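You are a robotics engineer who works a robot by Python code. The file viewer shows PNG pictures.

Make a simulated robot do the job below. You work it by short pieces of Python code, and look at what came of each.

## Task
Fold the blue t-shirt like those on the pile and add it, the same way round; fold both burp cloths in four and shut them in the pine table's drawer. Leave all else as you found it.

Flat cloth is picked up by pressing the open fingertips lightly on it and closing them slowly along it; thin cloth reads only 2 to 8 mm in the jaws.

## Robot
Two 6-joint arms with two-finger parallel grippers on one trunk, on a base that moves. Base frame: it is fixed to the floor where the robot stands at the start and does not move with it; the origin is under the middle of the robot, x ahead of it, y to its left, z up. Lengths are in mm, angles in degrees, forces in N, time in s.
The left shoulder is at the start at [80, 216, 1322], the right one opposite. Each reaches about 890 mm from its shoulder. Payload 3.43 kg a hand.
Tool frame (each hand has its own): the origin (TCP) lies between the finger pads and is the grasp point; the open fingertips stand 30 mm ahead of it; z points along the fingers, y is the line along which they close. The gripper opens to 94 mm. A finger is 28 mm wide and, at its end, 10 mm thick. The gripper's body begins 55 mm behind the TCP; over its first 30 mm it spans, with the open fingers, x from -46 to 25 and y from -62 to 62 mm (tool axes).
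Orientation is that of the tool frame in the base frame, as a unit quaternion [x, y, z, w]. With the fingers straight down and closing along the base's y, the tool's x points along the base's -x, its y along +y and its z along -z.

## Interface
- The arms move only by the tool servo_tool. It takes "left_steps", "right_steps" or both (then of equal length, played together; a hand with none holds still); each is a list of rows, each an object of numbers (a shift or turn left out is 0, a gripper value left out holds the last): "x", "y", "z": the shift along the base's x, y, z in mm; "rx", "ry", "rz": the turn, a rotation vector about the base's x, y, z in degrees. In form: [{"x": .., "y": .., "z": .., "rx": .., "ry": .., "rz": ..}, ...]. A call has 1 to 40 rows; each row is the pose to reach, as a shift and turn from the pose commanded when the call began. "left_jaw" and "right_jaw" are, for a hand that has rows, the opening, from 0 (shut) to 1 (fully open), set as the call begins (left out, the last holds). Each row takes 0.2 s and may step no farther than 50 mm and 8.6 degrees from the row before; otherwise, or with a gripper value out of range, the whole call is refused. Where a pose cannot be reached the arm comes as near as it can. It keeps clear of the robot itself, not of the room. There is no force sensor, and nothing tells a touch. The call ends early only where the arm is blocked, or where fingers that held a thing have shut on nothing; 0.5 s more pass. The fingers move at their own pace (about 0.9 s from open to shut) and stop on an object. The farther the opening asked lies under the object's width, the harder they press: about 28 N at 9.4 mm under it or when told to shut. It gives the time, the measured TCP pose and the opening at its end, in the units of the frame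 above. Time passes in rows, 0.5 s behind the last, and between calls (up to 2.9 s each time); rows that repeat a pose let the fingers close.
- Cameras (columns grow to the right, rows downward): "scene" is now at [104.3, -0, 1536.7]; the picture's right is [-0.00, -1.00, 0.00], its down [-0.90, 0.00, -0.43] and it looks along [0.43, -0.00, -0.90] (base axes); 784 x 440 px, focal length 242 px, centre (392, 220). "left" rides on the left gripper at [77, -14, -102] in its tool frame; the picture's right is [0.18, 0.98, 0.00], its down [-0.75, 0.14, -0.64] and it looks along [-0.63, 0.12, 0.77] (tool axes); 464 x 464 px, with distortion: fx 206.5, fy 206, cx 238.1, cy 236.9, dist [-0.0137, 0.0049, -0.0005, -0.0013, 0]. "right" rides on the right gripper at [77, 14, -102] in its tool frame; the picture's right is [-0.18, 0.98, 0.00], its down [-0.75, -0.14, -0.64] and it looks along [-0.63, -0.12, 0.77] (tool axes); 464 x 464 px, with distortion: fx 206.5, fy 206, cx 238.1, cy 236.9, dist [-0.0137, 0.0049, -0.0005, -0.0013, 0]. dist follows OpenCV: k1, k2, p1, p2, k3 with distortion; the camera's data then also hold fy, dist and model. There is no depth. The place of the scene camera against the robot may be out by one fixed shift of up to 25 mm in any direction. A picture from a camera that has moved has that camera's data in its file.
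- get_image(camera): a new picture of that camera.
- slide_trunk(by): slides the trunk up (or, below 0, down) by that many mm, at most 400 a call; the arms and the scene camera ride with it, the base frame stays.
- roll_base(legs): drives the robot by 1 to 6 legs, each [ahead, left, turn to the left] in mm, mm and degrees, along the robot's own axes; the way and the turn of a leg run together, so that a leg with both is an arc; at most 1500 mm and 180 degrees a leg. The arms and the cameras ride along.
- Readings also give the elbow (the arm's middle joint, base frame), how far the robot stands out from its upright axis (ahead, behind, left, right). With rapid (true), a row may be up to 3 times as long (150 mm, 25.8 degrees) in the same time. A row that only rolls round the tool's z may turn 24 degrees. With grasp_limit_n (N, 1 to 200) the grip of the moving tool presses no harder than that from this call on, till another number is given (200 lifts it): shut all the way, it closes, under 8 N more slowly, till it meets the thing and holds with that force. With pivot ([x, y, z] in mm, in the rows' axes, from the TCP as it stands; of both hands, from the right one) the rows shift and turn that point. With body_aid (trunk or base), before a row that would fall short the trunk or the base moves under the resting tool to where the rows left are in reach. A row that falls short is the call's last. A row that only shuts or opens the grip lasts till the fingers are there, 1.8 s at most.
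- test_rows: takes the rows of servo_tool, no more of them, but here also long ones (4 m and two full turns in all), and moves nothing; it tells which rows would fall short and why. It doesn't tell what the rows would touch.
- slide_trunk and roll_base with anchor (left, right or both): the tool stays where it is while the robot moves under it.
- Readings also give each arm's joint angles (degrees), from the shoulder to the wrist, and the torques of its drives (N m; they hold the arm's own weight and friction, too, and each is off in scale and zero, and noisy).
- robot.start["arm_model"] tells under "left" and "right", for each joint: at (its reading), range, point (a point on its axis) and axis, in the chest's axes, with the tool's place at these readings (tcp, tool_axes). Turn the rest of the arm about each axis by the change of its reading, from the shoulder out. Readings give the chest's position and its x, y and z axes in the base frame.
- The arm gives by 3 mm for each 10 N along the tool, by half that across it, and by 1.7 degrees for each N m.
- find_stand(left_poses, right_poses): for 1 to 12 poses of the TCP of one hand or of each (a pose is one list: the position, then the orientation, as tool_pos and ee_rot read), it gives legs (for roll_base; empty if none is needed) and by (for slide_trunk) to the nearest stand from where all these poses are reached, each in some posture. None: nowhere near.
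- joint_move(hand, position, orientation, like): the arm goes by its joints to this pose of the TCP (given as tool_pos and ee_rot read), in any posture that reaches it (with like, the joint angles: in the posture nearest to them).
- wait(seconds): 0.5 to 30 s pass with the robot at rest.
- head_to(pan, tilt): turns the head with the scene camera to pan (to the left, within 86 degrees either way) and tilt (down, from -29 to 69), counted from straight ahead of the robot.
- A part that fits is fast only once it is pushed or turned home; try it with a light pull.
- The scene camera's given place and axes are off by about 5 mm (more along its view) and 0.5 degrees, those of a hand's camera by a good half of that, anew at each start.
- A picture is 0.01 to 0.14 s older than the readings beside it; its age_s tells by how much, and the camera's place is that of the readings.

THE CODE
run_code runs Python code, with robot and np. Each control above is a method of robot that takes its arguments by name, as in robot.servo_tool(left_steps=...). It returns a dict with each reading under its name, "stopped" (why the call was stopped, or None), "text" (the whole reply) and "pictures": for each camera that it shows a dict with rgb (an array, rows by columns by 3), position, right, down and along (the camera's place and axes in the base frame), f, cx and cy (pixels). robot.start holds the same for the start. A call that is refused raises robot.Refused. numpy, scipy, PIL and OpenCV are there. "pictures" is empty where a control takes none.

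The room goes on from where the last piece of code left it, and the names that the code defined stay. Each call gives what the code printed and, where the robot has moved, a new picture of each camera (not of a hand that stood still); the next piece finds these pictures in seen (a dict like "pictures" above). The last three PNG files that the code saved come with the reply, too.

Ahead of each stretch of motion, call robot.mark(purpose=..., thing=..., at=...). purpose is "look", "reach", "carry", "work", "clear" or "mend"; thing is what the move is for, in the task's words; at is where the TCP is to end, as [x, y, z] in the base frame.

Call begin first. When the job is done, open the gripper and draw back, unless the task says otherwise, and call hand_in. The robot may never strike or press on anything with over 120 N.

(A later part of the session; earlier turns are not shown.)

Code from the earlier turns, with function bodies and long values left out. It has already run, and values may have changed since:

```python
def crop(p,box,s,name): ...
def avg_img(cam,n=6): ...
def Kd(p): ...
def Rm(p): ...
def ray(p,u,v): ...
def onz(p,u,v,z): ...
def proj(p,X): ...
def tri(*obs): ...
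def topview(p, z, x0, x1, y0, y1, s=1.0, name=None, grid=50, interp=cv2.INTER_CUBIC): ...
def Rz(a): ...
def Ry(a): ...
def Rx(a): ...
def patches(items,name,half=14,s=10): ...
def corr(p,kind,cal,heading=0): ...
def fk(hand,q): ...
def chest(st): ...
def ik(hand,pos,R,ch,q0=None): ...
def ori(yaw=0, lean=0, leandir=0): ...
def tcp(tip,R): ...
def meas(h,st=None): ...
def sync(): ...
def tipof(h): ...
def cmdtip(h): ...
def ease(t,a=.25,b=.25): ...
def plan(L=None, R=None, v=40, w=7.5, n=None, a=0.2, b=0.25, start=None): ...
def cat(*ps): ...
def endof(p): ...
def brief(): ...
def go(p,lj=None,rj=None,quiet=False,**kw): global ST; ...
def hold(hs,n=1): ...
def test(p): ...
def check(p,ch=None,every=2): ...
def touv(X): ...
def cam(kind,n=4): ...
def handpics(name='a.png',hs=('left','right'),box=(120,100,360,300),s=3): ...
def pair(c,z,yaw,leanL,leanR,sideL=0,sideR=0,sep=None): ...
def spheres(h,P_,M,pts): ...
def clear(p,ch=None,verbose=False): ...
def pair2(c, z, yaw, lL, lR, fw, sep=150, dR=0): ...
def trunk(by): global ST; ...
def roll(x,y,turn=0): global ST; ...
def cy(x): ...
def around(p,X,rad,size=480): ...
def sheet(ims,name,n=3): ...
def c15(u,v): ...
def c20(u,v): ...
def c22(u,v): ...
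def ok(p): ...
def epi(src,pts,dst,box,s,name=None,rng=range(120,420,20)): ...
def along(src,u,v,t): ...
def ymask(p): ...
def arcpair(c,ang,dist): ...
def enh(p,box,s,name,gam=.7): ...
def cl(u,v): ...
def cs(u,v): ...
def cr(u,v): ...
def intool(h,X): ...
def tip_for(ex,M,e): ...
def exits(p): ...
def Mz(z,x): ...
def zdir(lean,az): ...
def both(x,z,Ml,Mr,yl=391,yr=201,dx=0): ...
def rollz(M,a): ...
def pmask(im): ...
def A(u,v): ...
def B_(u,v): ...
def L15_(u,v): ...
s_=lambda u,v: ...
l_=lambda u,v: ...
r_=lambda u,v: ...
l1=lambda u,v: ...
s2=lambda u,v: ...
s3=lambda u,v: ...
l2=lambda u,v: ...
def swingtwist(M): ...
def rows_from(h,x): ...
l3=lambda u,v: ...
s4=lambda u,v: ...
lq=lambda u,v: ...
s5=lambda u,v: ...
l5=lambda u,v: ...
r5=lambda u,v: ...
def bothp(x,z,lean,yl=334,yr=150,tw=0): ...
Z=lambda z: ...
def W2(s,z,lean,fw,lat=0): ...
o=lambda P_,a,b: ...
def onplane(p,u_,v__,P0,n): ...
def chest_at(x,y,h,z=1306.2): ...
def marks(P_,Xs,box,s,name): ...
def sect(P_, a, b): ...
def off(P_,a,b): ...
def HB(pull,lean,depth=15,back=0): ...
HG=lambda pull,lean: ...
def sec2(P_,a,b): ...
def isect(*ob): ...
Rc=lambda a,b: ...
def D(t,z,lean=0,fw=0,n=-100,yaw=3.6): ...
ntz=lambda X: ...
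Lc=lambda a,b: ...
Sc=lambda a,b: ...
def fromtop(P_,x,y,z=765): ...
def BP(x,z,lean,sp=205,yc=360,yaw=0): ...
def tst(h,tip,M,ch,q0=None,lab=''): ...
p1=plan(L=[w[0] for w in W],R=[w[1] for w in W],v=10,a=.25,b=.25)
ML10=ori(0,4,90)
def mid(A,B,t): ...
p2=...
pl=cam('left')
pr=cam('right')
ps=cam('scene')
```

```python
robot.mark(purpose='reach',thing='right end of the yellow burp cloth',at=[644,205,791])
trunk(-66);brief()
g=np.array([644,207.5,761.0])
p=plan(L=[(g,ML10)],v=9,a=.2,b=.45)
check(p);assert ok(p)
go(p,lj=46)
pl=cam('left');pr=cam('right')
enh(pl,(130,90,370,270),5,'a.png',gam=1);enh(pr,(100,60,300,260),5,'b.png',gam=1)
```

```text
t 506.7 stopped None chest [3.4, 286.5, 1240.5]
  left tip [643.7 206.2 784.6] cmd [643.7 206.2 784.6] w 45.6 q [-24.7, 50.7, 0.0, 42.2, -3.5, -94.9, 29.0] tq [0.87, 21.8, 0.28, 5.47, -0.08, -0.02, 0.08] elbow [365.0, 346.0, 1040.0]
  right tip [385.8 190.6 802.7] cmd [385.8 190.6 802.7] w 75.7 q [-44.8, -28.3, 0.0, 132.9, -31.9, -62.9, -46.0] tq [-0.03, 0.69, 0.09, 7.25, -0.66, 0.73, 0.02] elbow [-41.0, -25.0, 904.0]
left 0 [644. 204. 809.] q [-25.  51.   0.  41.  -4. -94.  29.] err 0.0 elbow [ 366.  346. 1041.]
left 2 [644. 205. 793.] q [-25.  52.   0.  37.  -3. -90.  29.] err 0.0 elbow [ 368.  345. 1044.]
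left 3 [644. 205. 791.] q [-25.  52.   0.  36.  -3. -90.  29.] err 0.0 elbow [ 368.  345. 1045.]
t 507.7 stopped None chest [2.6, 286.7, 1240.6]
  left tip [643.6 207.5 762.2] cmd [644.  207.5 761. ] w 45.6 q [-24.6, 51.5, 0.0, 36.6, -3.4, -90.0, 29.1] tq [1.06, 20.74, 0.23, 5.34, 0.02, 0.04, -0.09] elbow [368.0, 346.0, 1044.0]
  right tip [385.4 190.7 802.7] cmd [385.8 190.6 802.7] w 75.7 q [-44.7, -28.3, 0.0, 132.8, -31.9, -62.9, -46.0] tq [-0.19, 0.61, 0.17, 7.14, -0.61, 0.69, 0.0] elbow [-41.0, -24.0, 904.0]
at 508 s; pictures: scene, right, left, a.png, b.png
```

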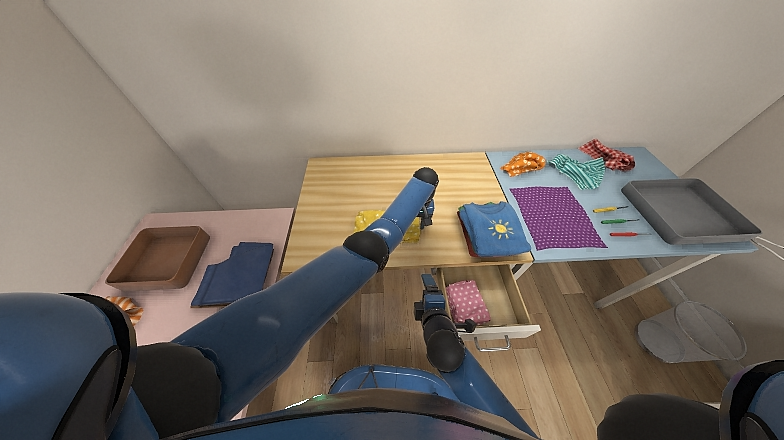

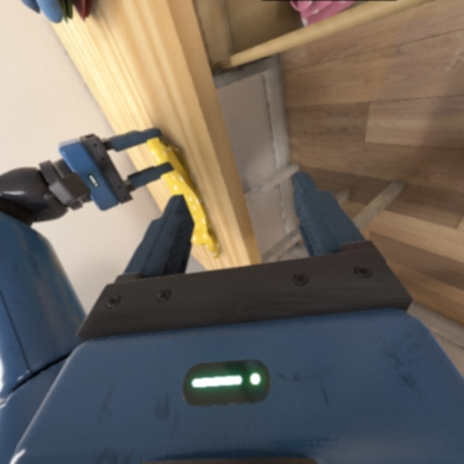

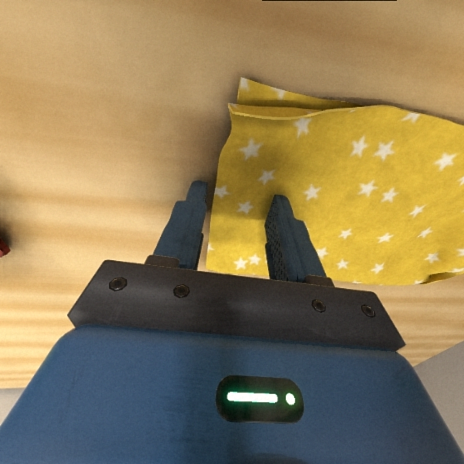

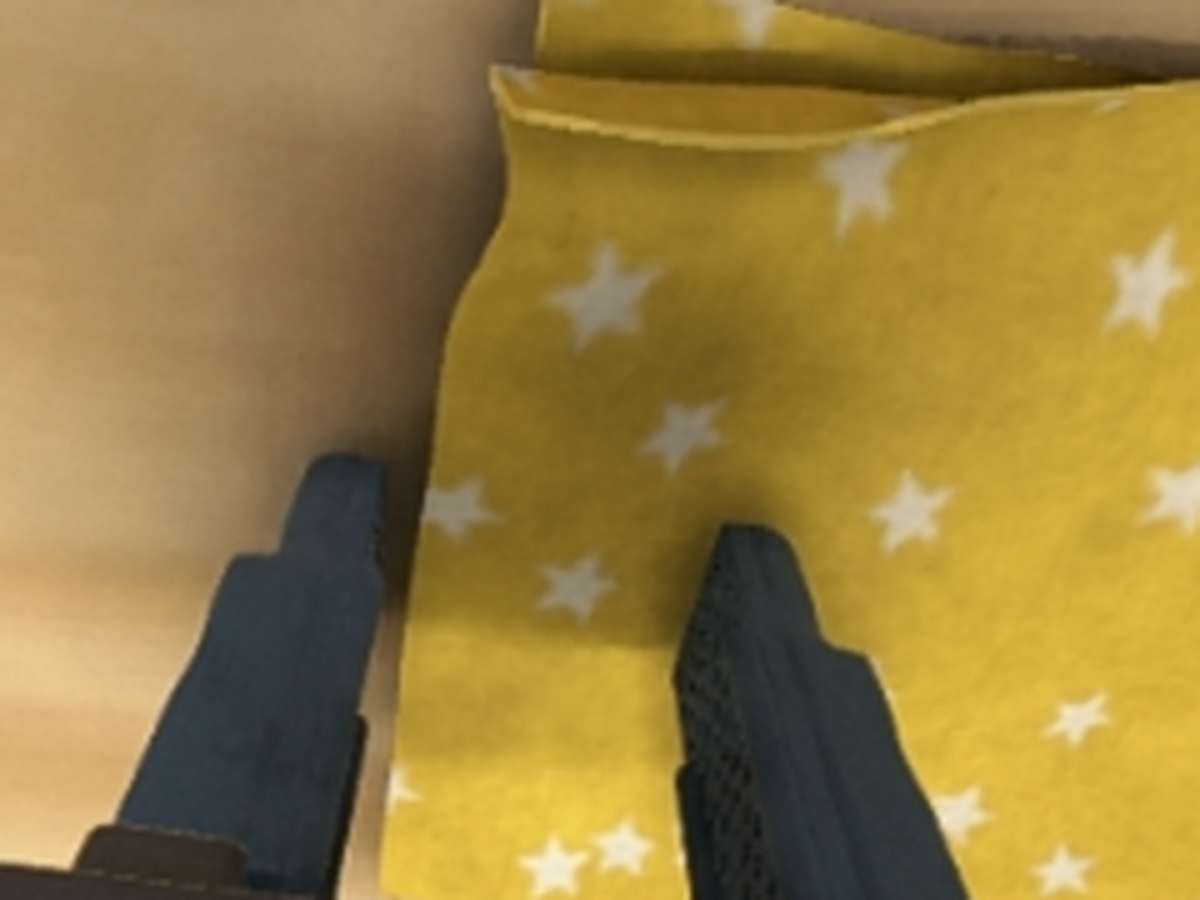

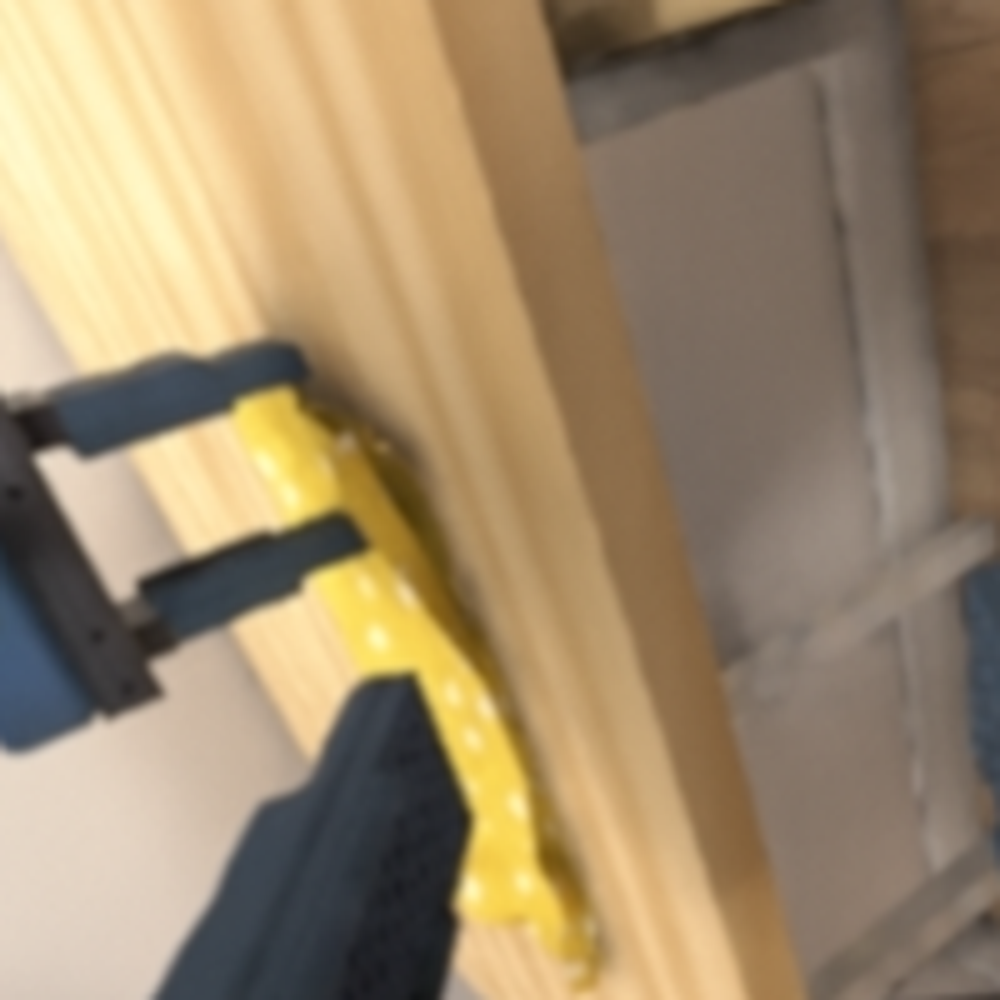

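```python
go(hold(['left'],4),lj=0,grasp_limit_n=25)
pl=cam('left');pr=cam('right')
enh(pl,(130,90,370,270),5,'a.png',gam=1);enh(pr,(100,100,240,240),7,'b.png',gam=1)
```

```text
t 510.1 stopped None chest [2.1, 286.8, 1240.6]
  left tip [644.4 207.5 764.9] cmd [644.  207.5 761. ] w 3.5 q [-24.7, 51.9, 0.0, 36.2, -3.7, -90.2, 29.6] tq [0.52, 17.49, 0.4, 4.13, 0.06, 0.37, 0.02] elbow [369.0, 345.0, 1046.0]
  right tip [384.7 190.3 802.3] cmd [385.8 190.6 802.7] w 75.7 q [-44.7, -28.4, 0.0, 132.8, -31.9, -62.8, -46.0] tq [-0.09, 0.74, 0.21, 7.8, -0.57, 0.65, -0.04] elbow [-41.0, -25.0, 904.0]
at 510 s; pictures: scene, left, a.png, b.png
```

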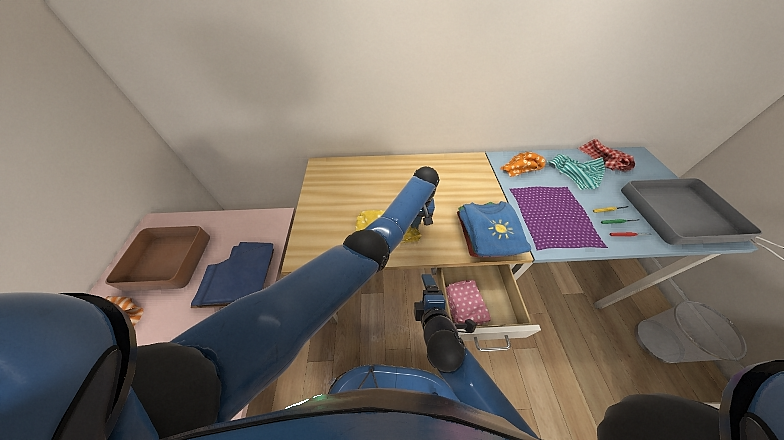

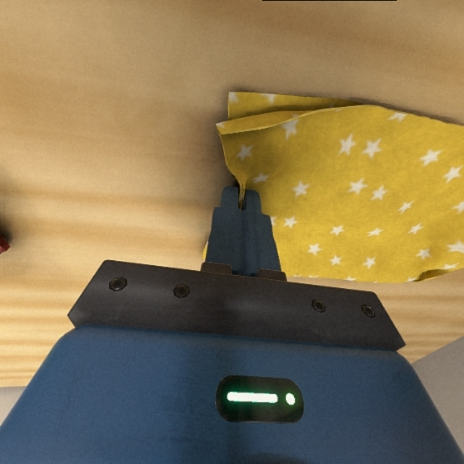

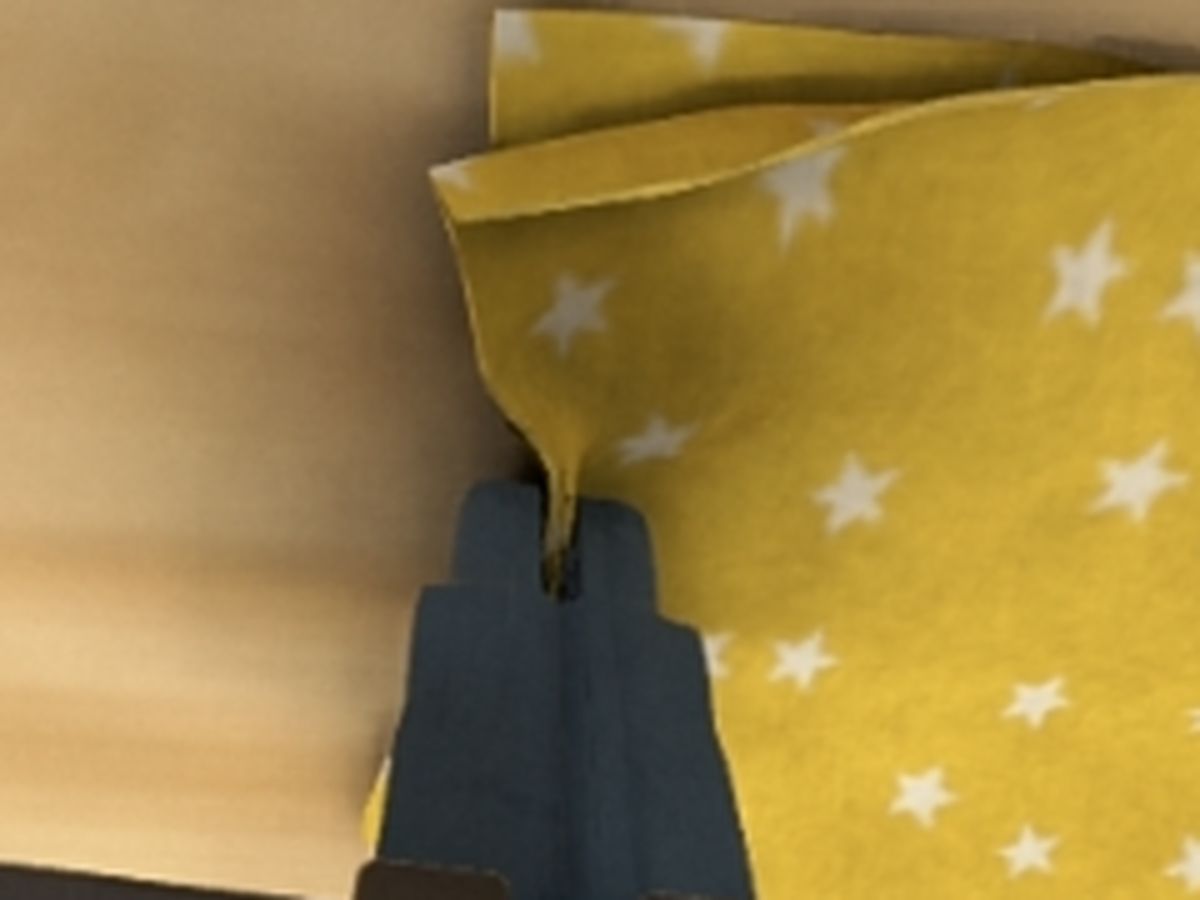

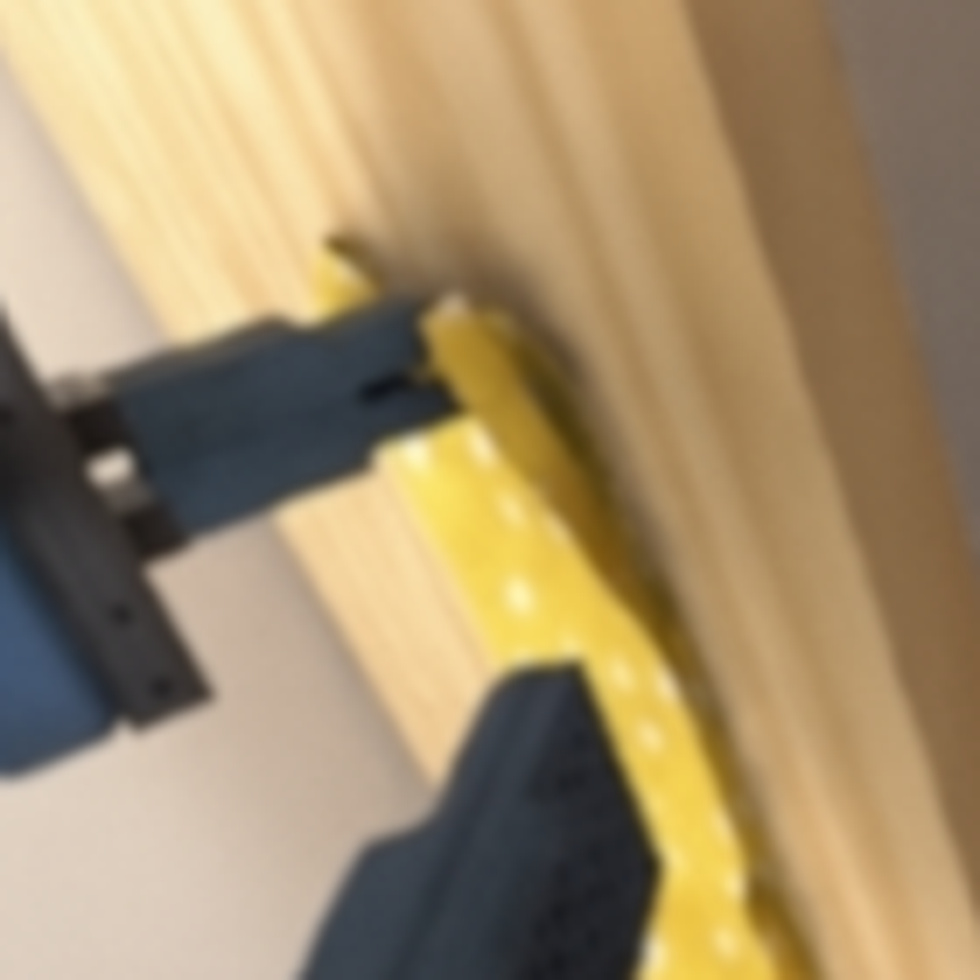

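```python
F2=lambda y,z,l,x=644:((x,y,z),ori(0,abs(l),90 if l>0 else -90))
robot.mark(purpose='work',thing='yellow burp cloth: second fold',at=[644,415,807])
p=plan(L=[F2(212,778,4),F2(226,804,2)],v=14,a=.3,b=.3);assert ok(p)
go(p)
pl=cam('left');pr=cam('right')
enh(pl,(130,70,400,290),4,'a.png',gam=1);enh(pr,(100,100,240,270),6,'b.png',gam=1)
```

```text
t 511.5 stopped None chest [3.3, 286.5, 1240.5]
  left tip [643.8 226.2 803.1] cmd [644. 226. 804.] w 2.7 q [-22.5, 47.1, 0.0, 52.6, -2.1, -100.6, 27.0] tq [0.65, 21.42, 0.4, 6.17, -0.14, -0.05, -0.03] elbow [359.0, 363.0, 1021.0]
  right tip [385.5 190.  802.1] cmd [385.8 190.6 802.7] w 75.7 q [-44.7, -28.4, 0.0, 132.8, -31.9, -62.8, -46.0] tq [-0.27, 0.68, 0.17, 7.53, -0.61, 0.64, -0.01] elbow [-41.0, -25.0, 904.0]
at 511 s; pictures: scene, left, a.png, b.png
```

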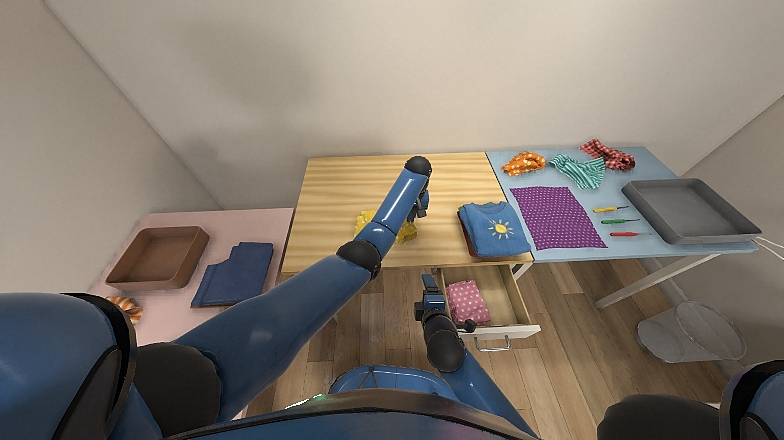

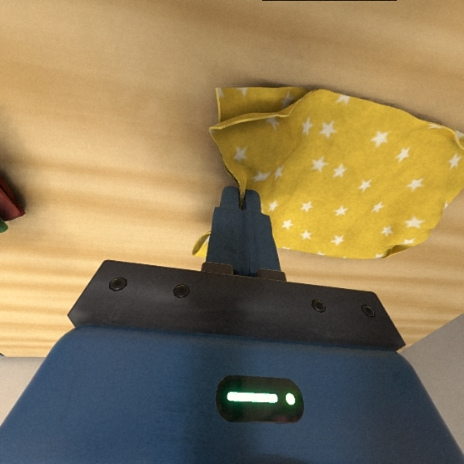

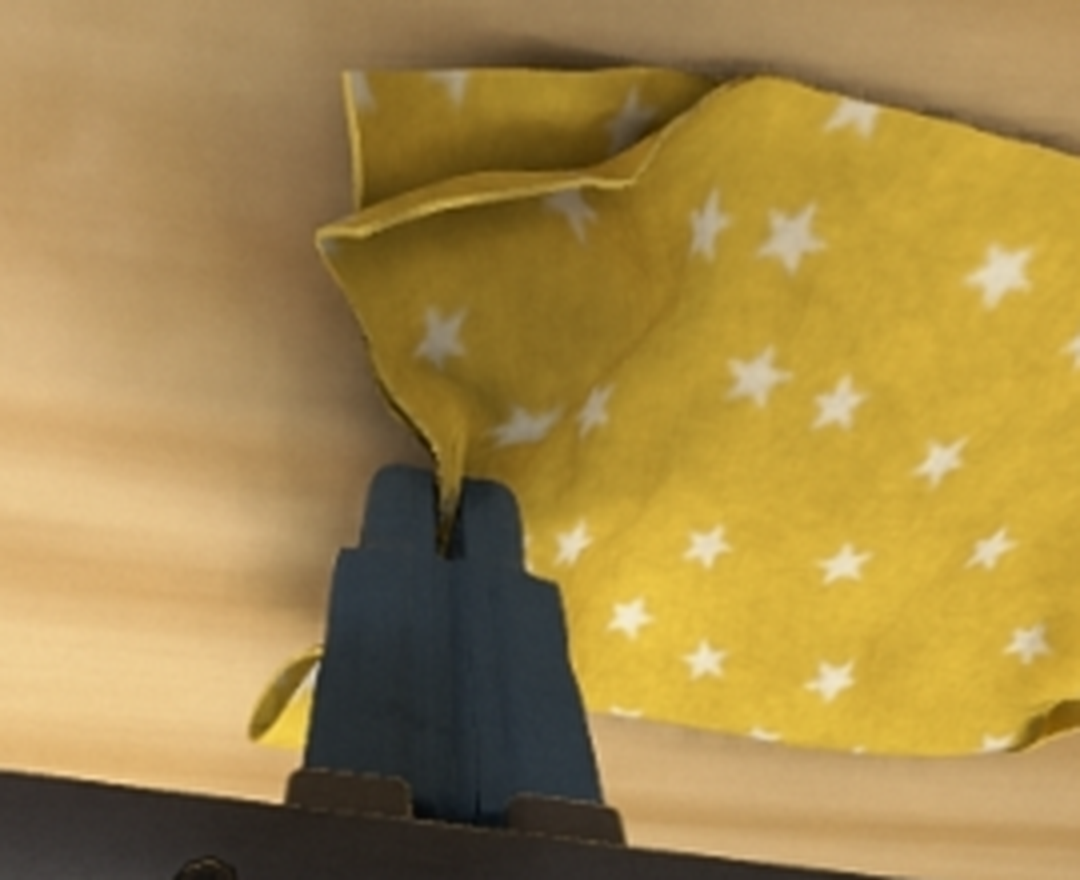

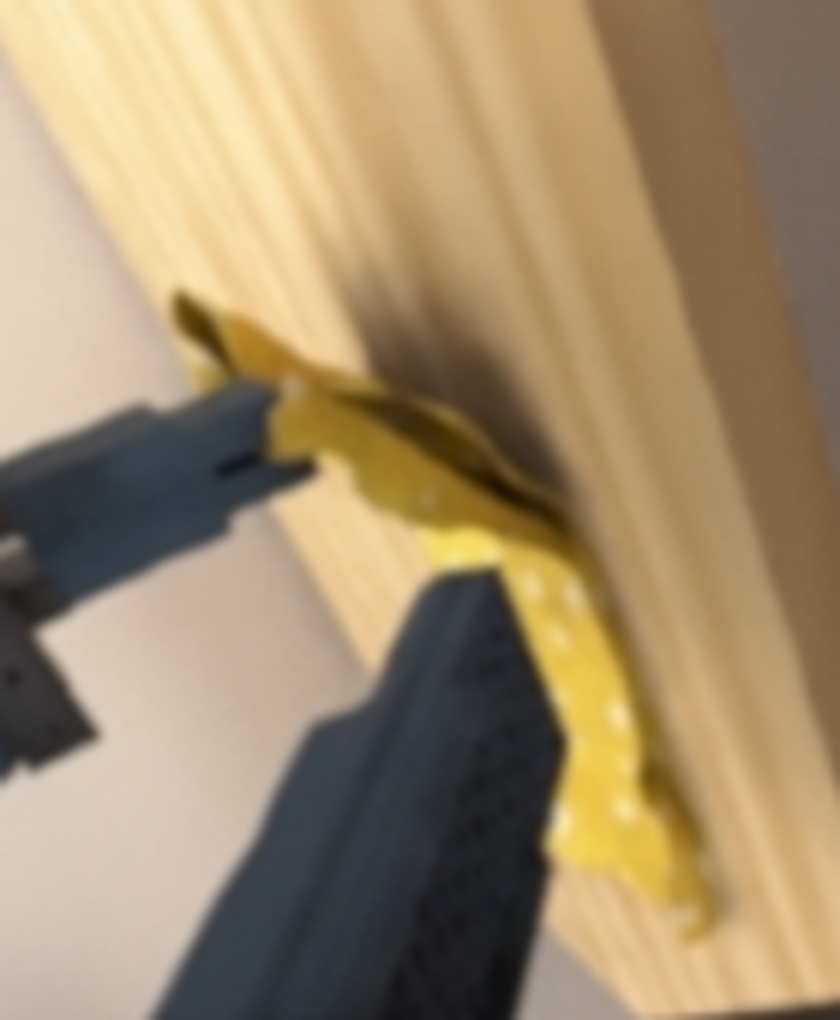

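```python
p=plan(L=[F2(264,839,-6),F2(313,846,-16),F2(357,820,-26),F2(380,796,-31)],v=20,w=6,a=.2,b=.3);assert ok(p)
go(p)
pl=cam('left');pr=cam('right');ps=cam('scene')
enh(pl,(100,70,400,290),4,'a.png',gam=1);enh(pr,(130,130,270,290),6,'b.png',gam=1);topview(ps,768,530,760,230,470,4,'c.png',grid=20)
```

```text
t 514.5 stopped None chest [3.5, 286.6, 1240.5]
  left tip [643.9 380.1 795.6] cmd [644. 380. 796.] w 2.7 q [5.2, 32.7, 0.0, 71.4, 31.8, -102.5, 6.9] tq [0.4, 17.19, 0.31, 6.33, 0.6, -0.09, 0.07] elbow [327.0, 498.0, 956.0]
  right tip [385.6 190.1 802. ] cmd [385.8 190.6 802.7] w 75.7 q [-44.7, -28.4, 0.0, 132.8, -31.9, -62.8, -46.0] tq [-0.01, 0.88, -0.03, 7.57, -0.61, 0.64, -0.02] elbow [-41.0, -25.0, 904.0]
at 514 s; pictures: scene, left, a.png, b.png, c.png
```

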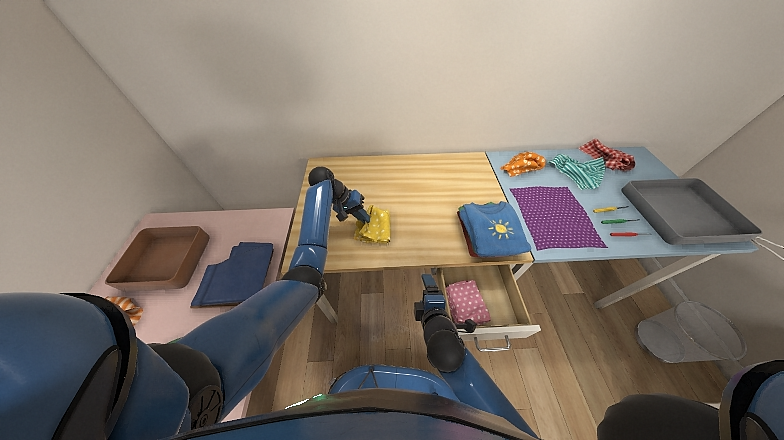

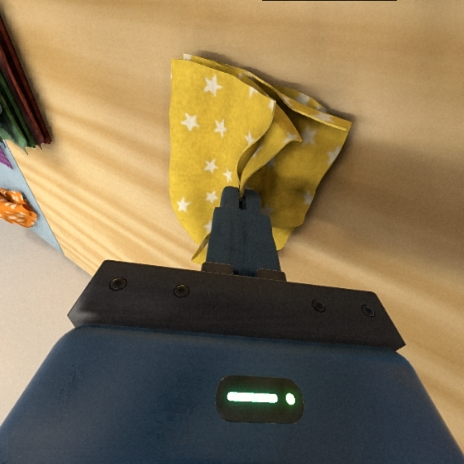

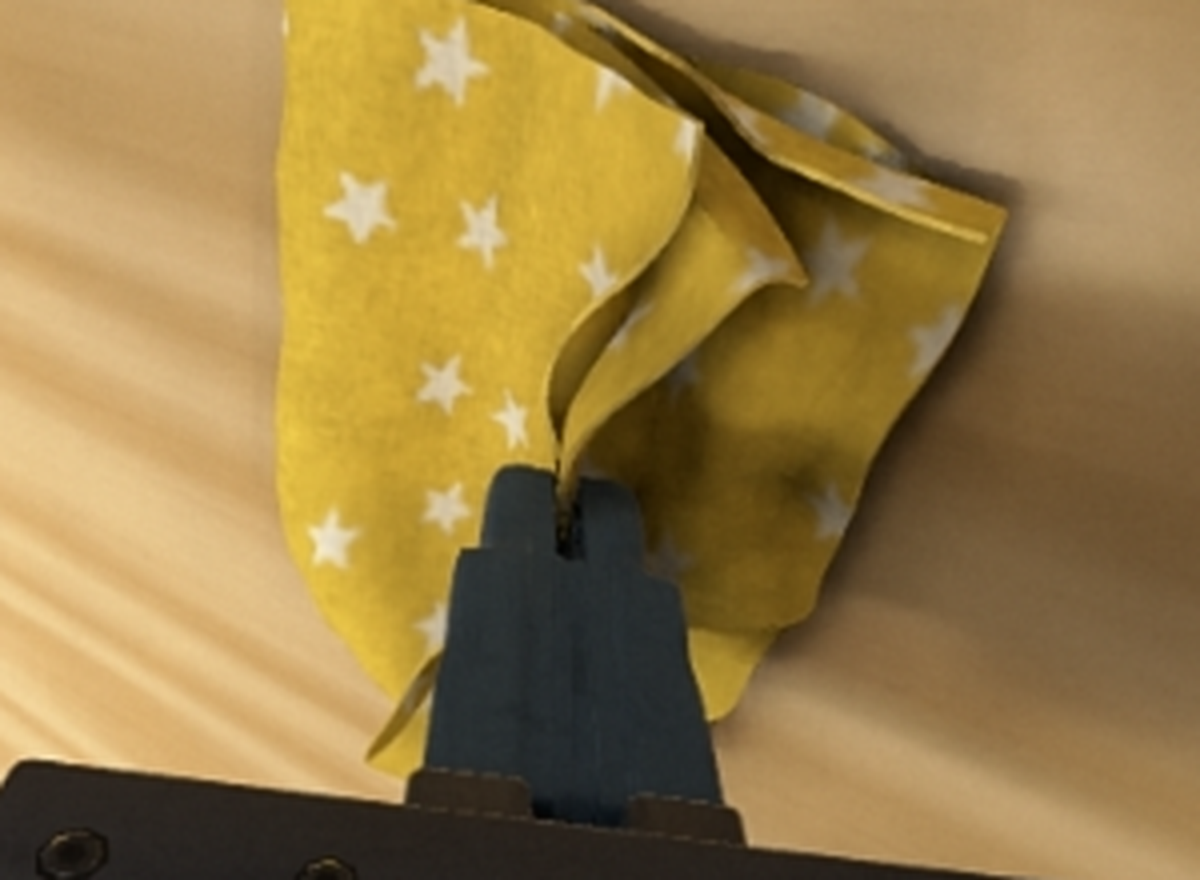

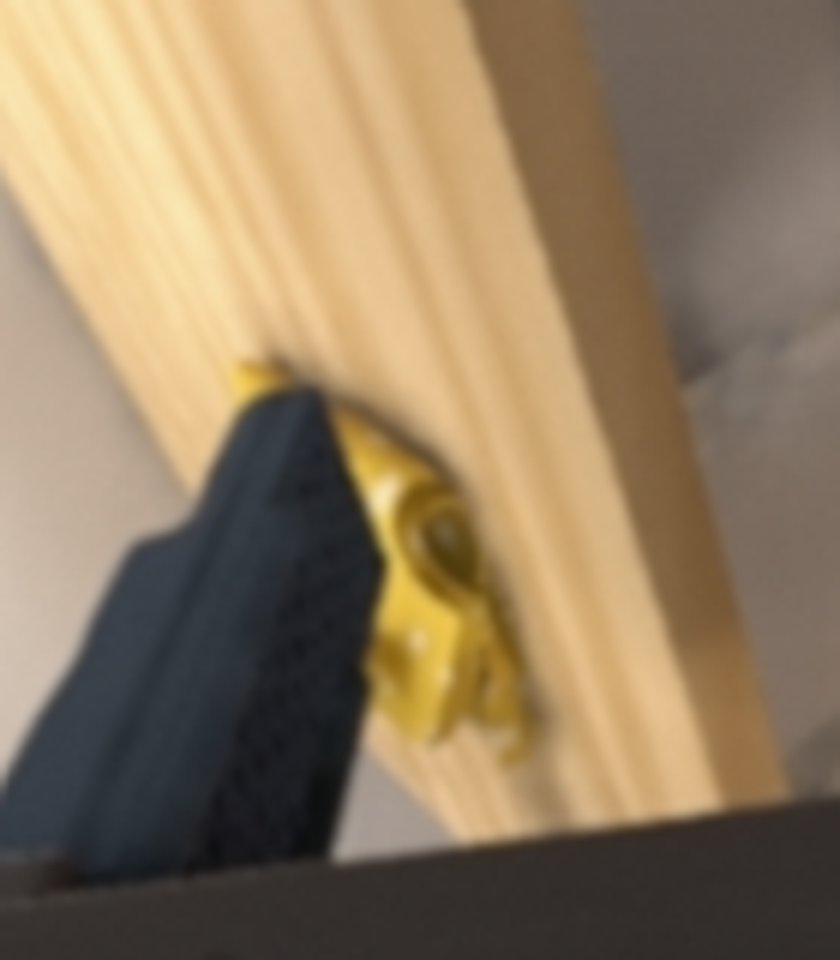

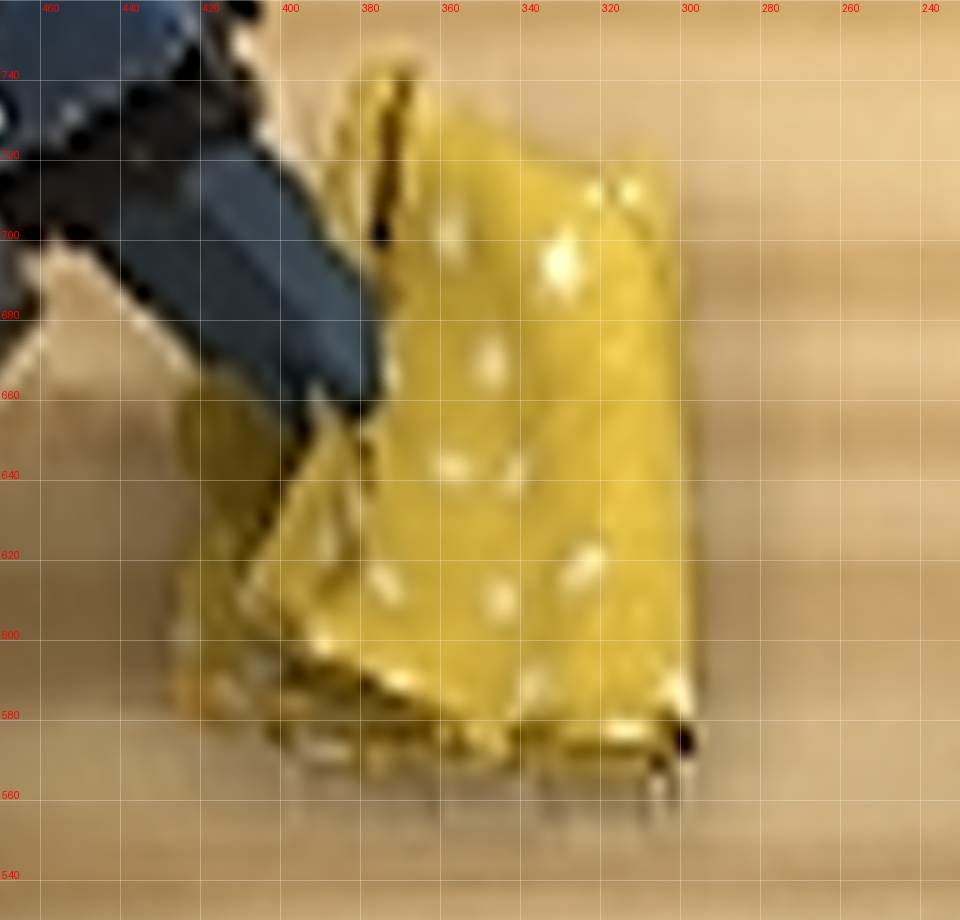

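```python
F2=lambda y,z,l,x=644,yw=0:((x,y,z),Rz(yw)@ori(0,abs(l),90 if l>0 else -90))
p=plan(L=[F2(396,789,-34,643,4),F2(408,781,-36,642,7)],v=9,w=4,a=.25,b=.35);assert ok(p)
go(p)
pl=cam('left');pr=cam('right');ps=cam('scene')
enh(pl,(100,40,400,290),4,'a.png',gam=1);enh(pr,(130,130,270,290),6,'b.png',gam=1);topview(ps,768,530,760,230,470,4,'c.png',grid=20)
```

```text
t 515.9 stopped None chest [3.5, 286.6, 1240.5]
  left tip [642.1 408.  780.4] cmd [642. 408. 781.] w 2.7 q [10.0, 29.2, 0.0, 72.6, 36.2, -98.7, 8.3] tq [0.45, 17.82, 0.87, 5.47, 0.72, 0.12, -0.01] elbow [309.0, 515.0, 942.0]
  right tip [385.6 190.1 802. ] cmd [385.8 190.6 802.7] w 75.7 q [-44.7, -28.4, 0.0, 132.8, -31.9, -62.8, -46.0] tq [-0.16, 0.75, 0.16, 7.74, -0.57, 0.65, -0.01] elbow [-41.0, -25.0, 904.0]
at 516 s; pictures: scene, left, a.png, b.png, c.png
```

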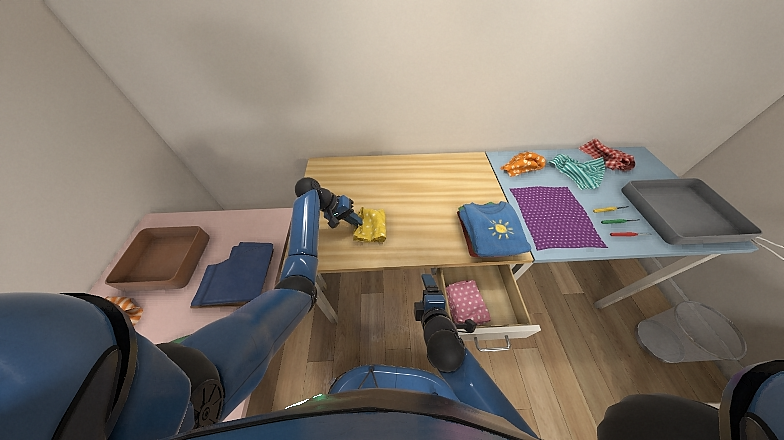

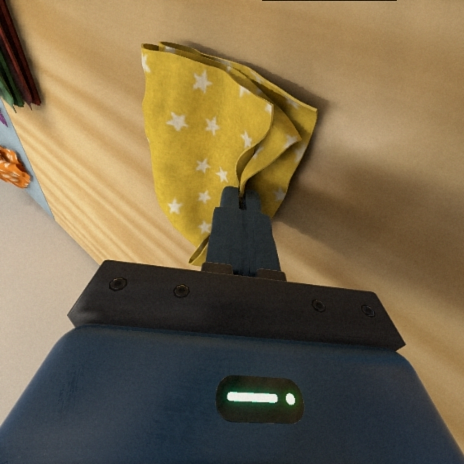

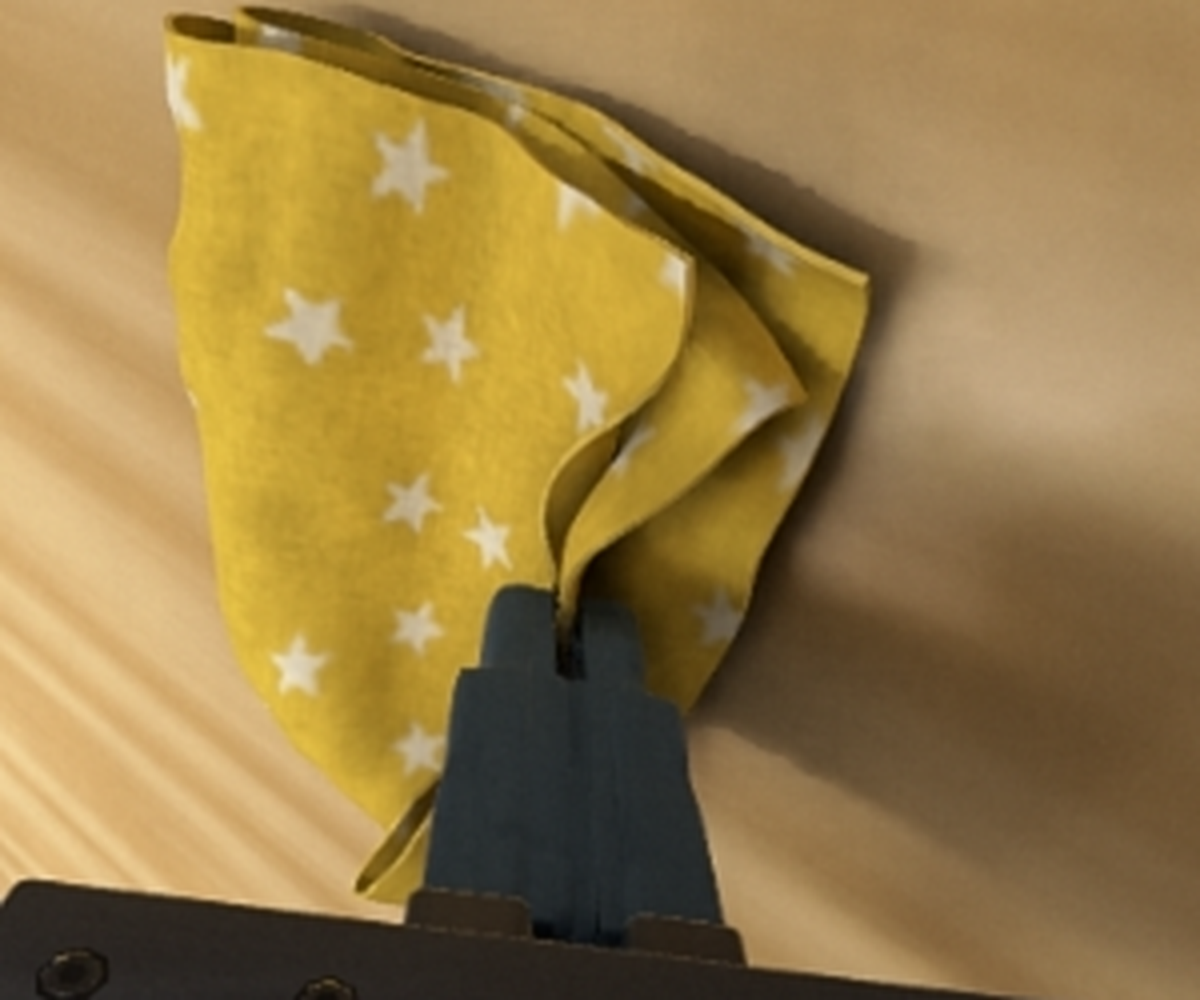

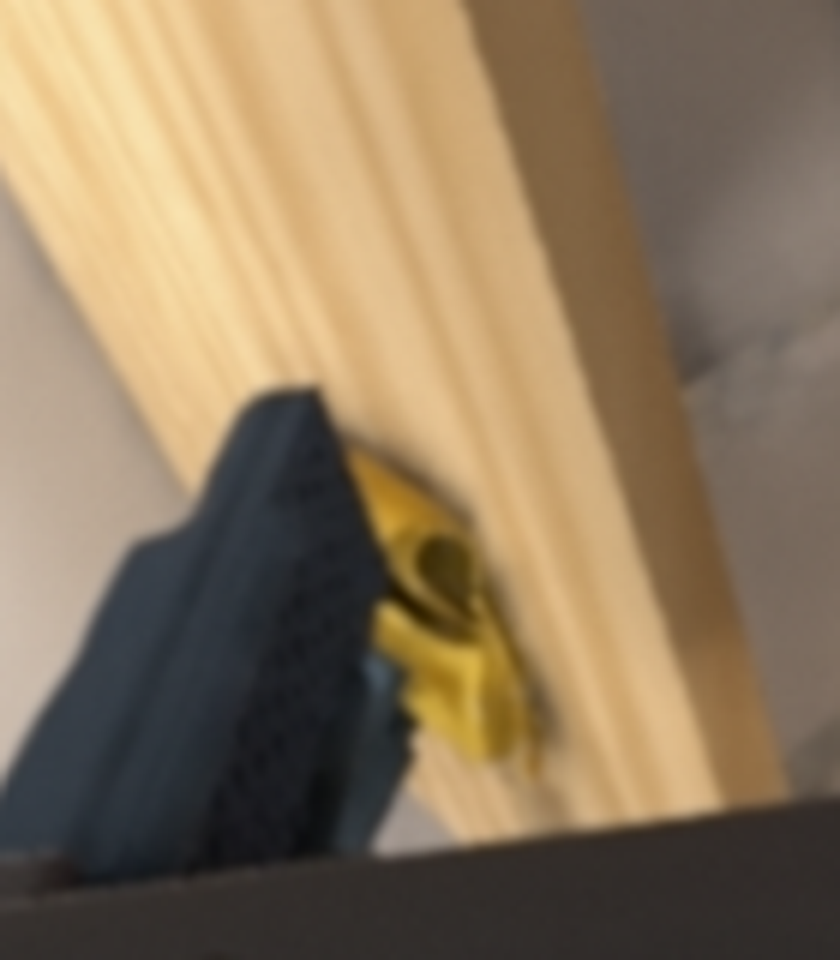

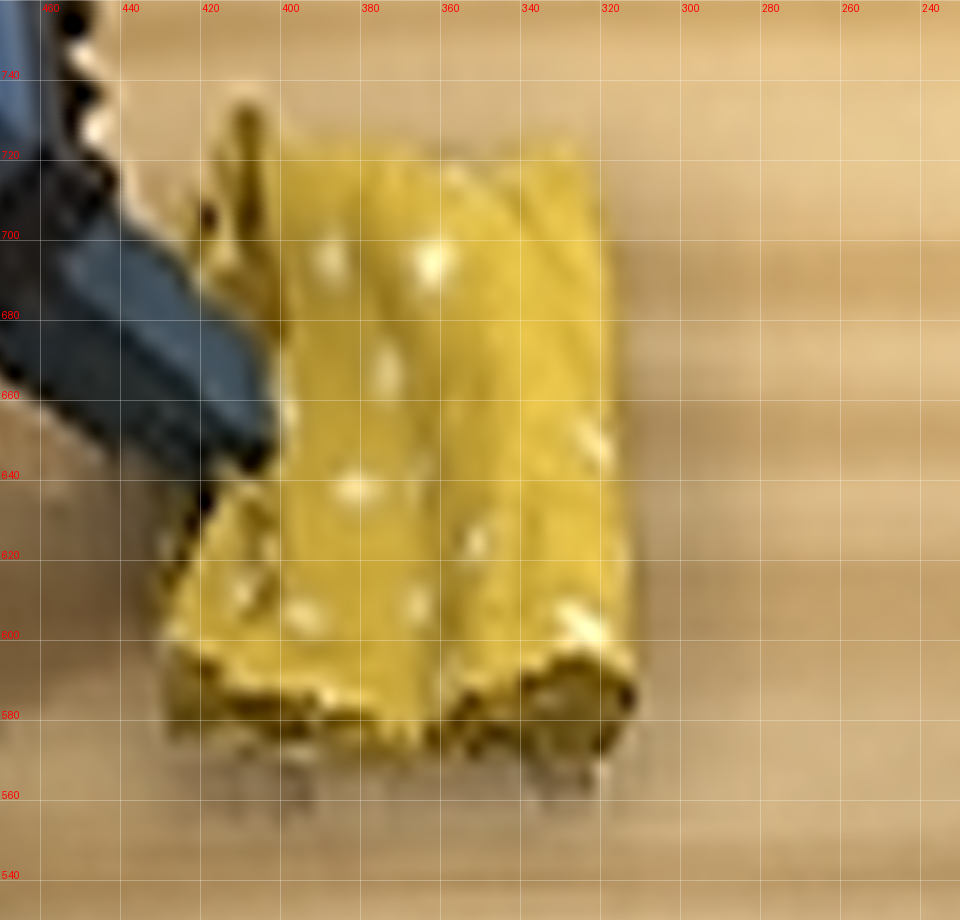

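```python
p1=plan(L=[F2(413,782,-28,642,6),F2(426,777.5,-16,641,5),F2(446,774,-4,640,4)],v=10,w=5,a=.25,b=.2)
p2=plan(L=[F2(450,792,-3,640,3),F2(420,828,-1,640,0),F2(375,835,0,640,0)],v=26,a=.3,b=.35,start=endof(p1))
pp=cat(hold(['left'],1),p1,p2);assert ok(pp)
robot.mark(purpose='clear',thing='yellow burp cloth',at=[float(x) for x in p2['left'][-1][0]])
go(pp,lj=28)
pl=cam('left');pr=cam('right');ps=cam('scene')
enh(pl,(100,40,400,290),4,'a.png',gam=1);enh(pr,(130,130,270,290),6,'b.png',gam=1);topview(pl,770,530,760,270,470,4,'c.png',grid=20)
```

```text
t 520.1 stopped None chest [3.5, 286.4, 1240.5]
  left tip [639.8 375.1 834. ] cmd [640. 375. 835.] w 28.1 q [-7.9, 37.0, 0.0, 77.1, 0.0, -114.1, 12.6] tq [1.19, 19.2, 0.31, 5.93, 0.03, -0.02, -0.07] elbow [342.0, 441.0, 974.0]
  right tip [385.6 190.  802. ] cmd [385.8 190.6 802.7] w 75.7 q [-44.7, -28.4, 0.0, 132.8, -31.9, -62.8, -46.0] tq [-0.01, 0.59, 0.04, 7.61, -0.52, 0.67, -0.02] elbow [-41.0, -25.0, 904.0]
at 520 s; pictures: scene, left, a.png, b.png, c.png
```

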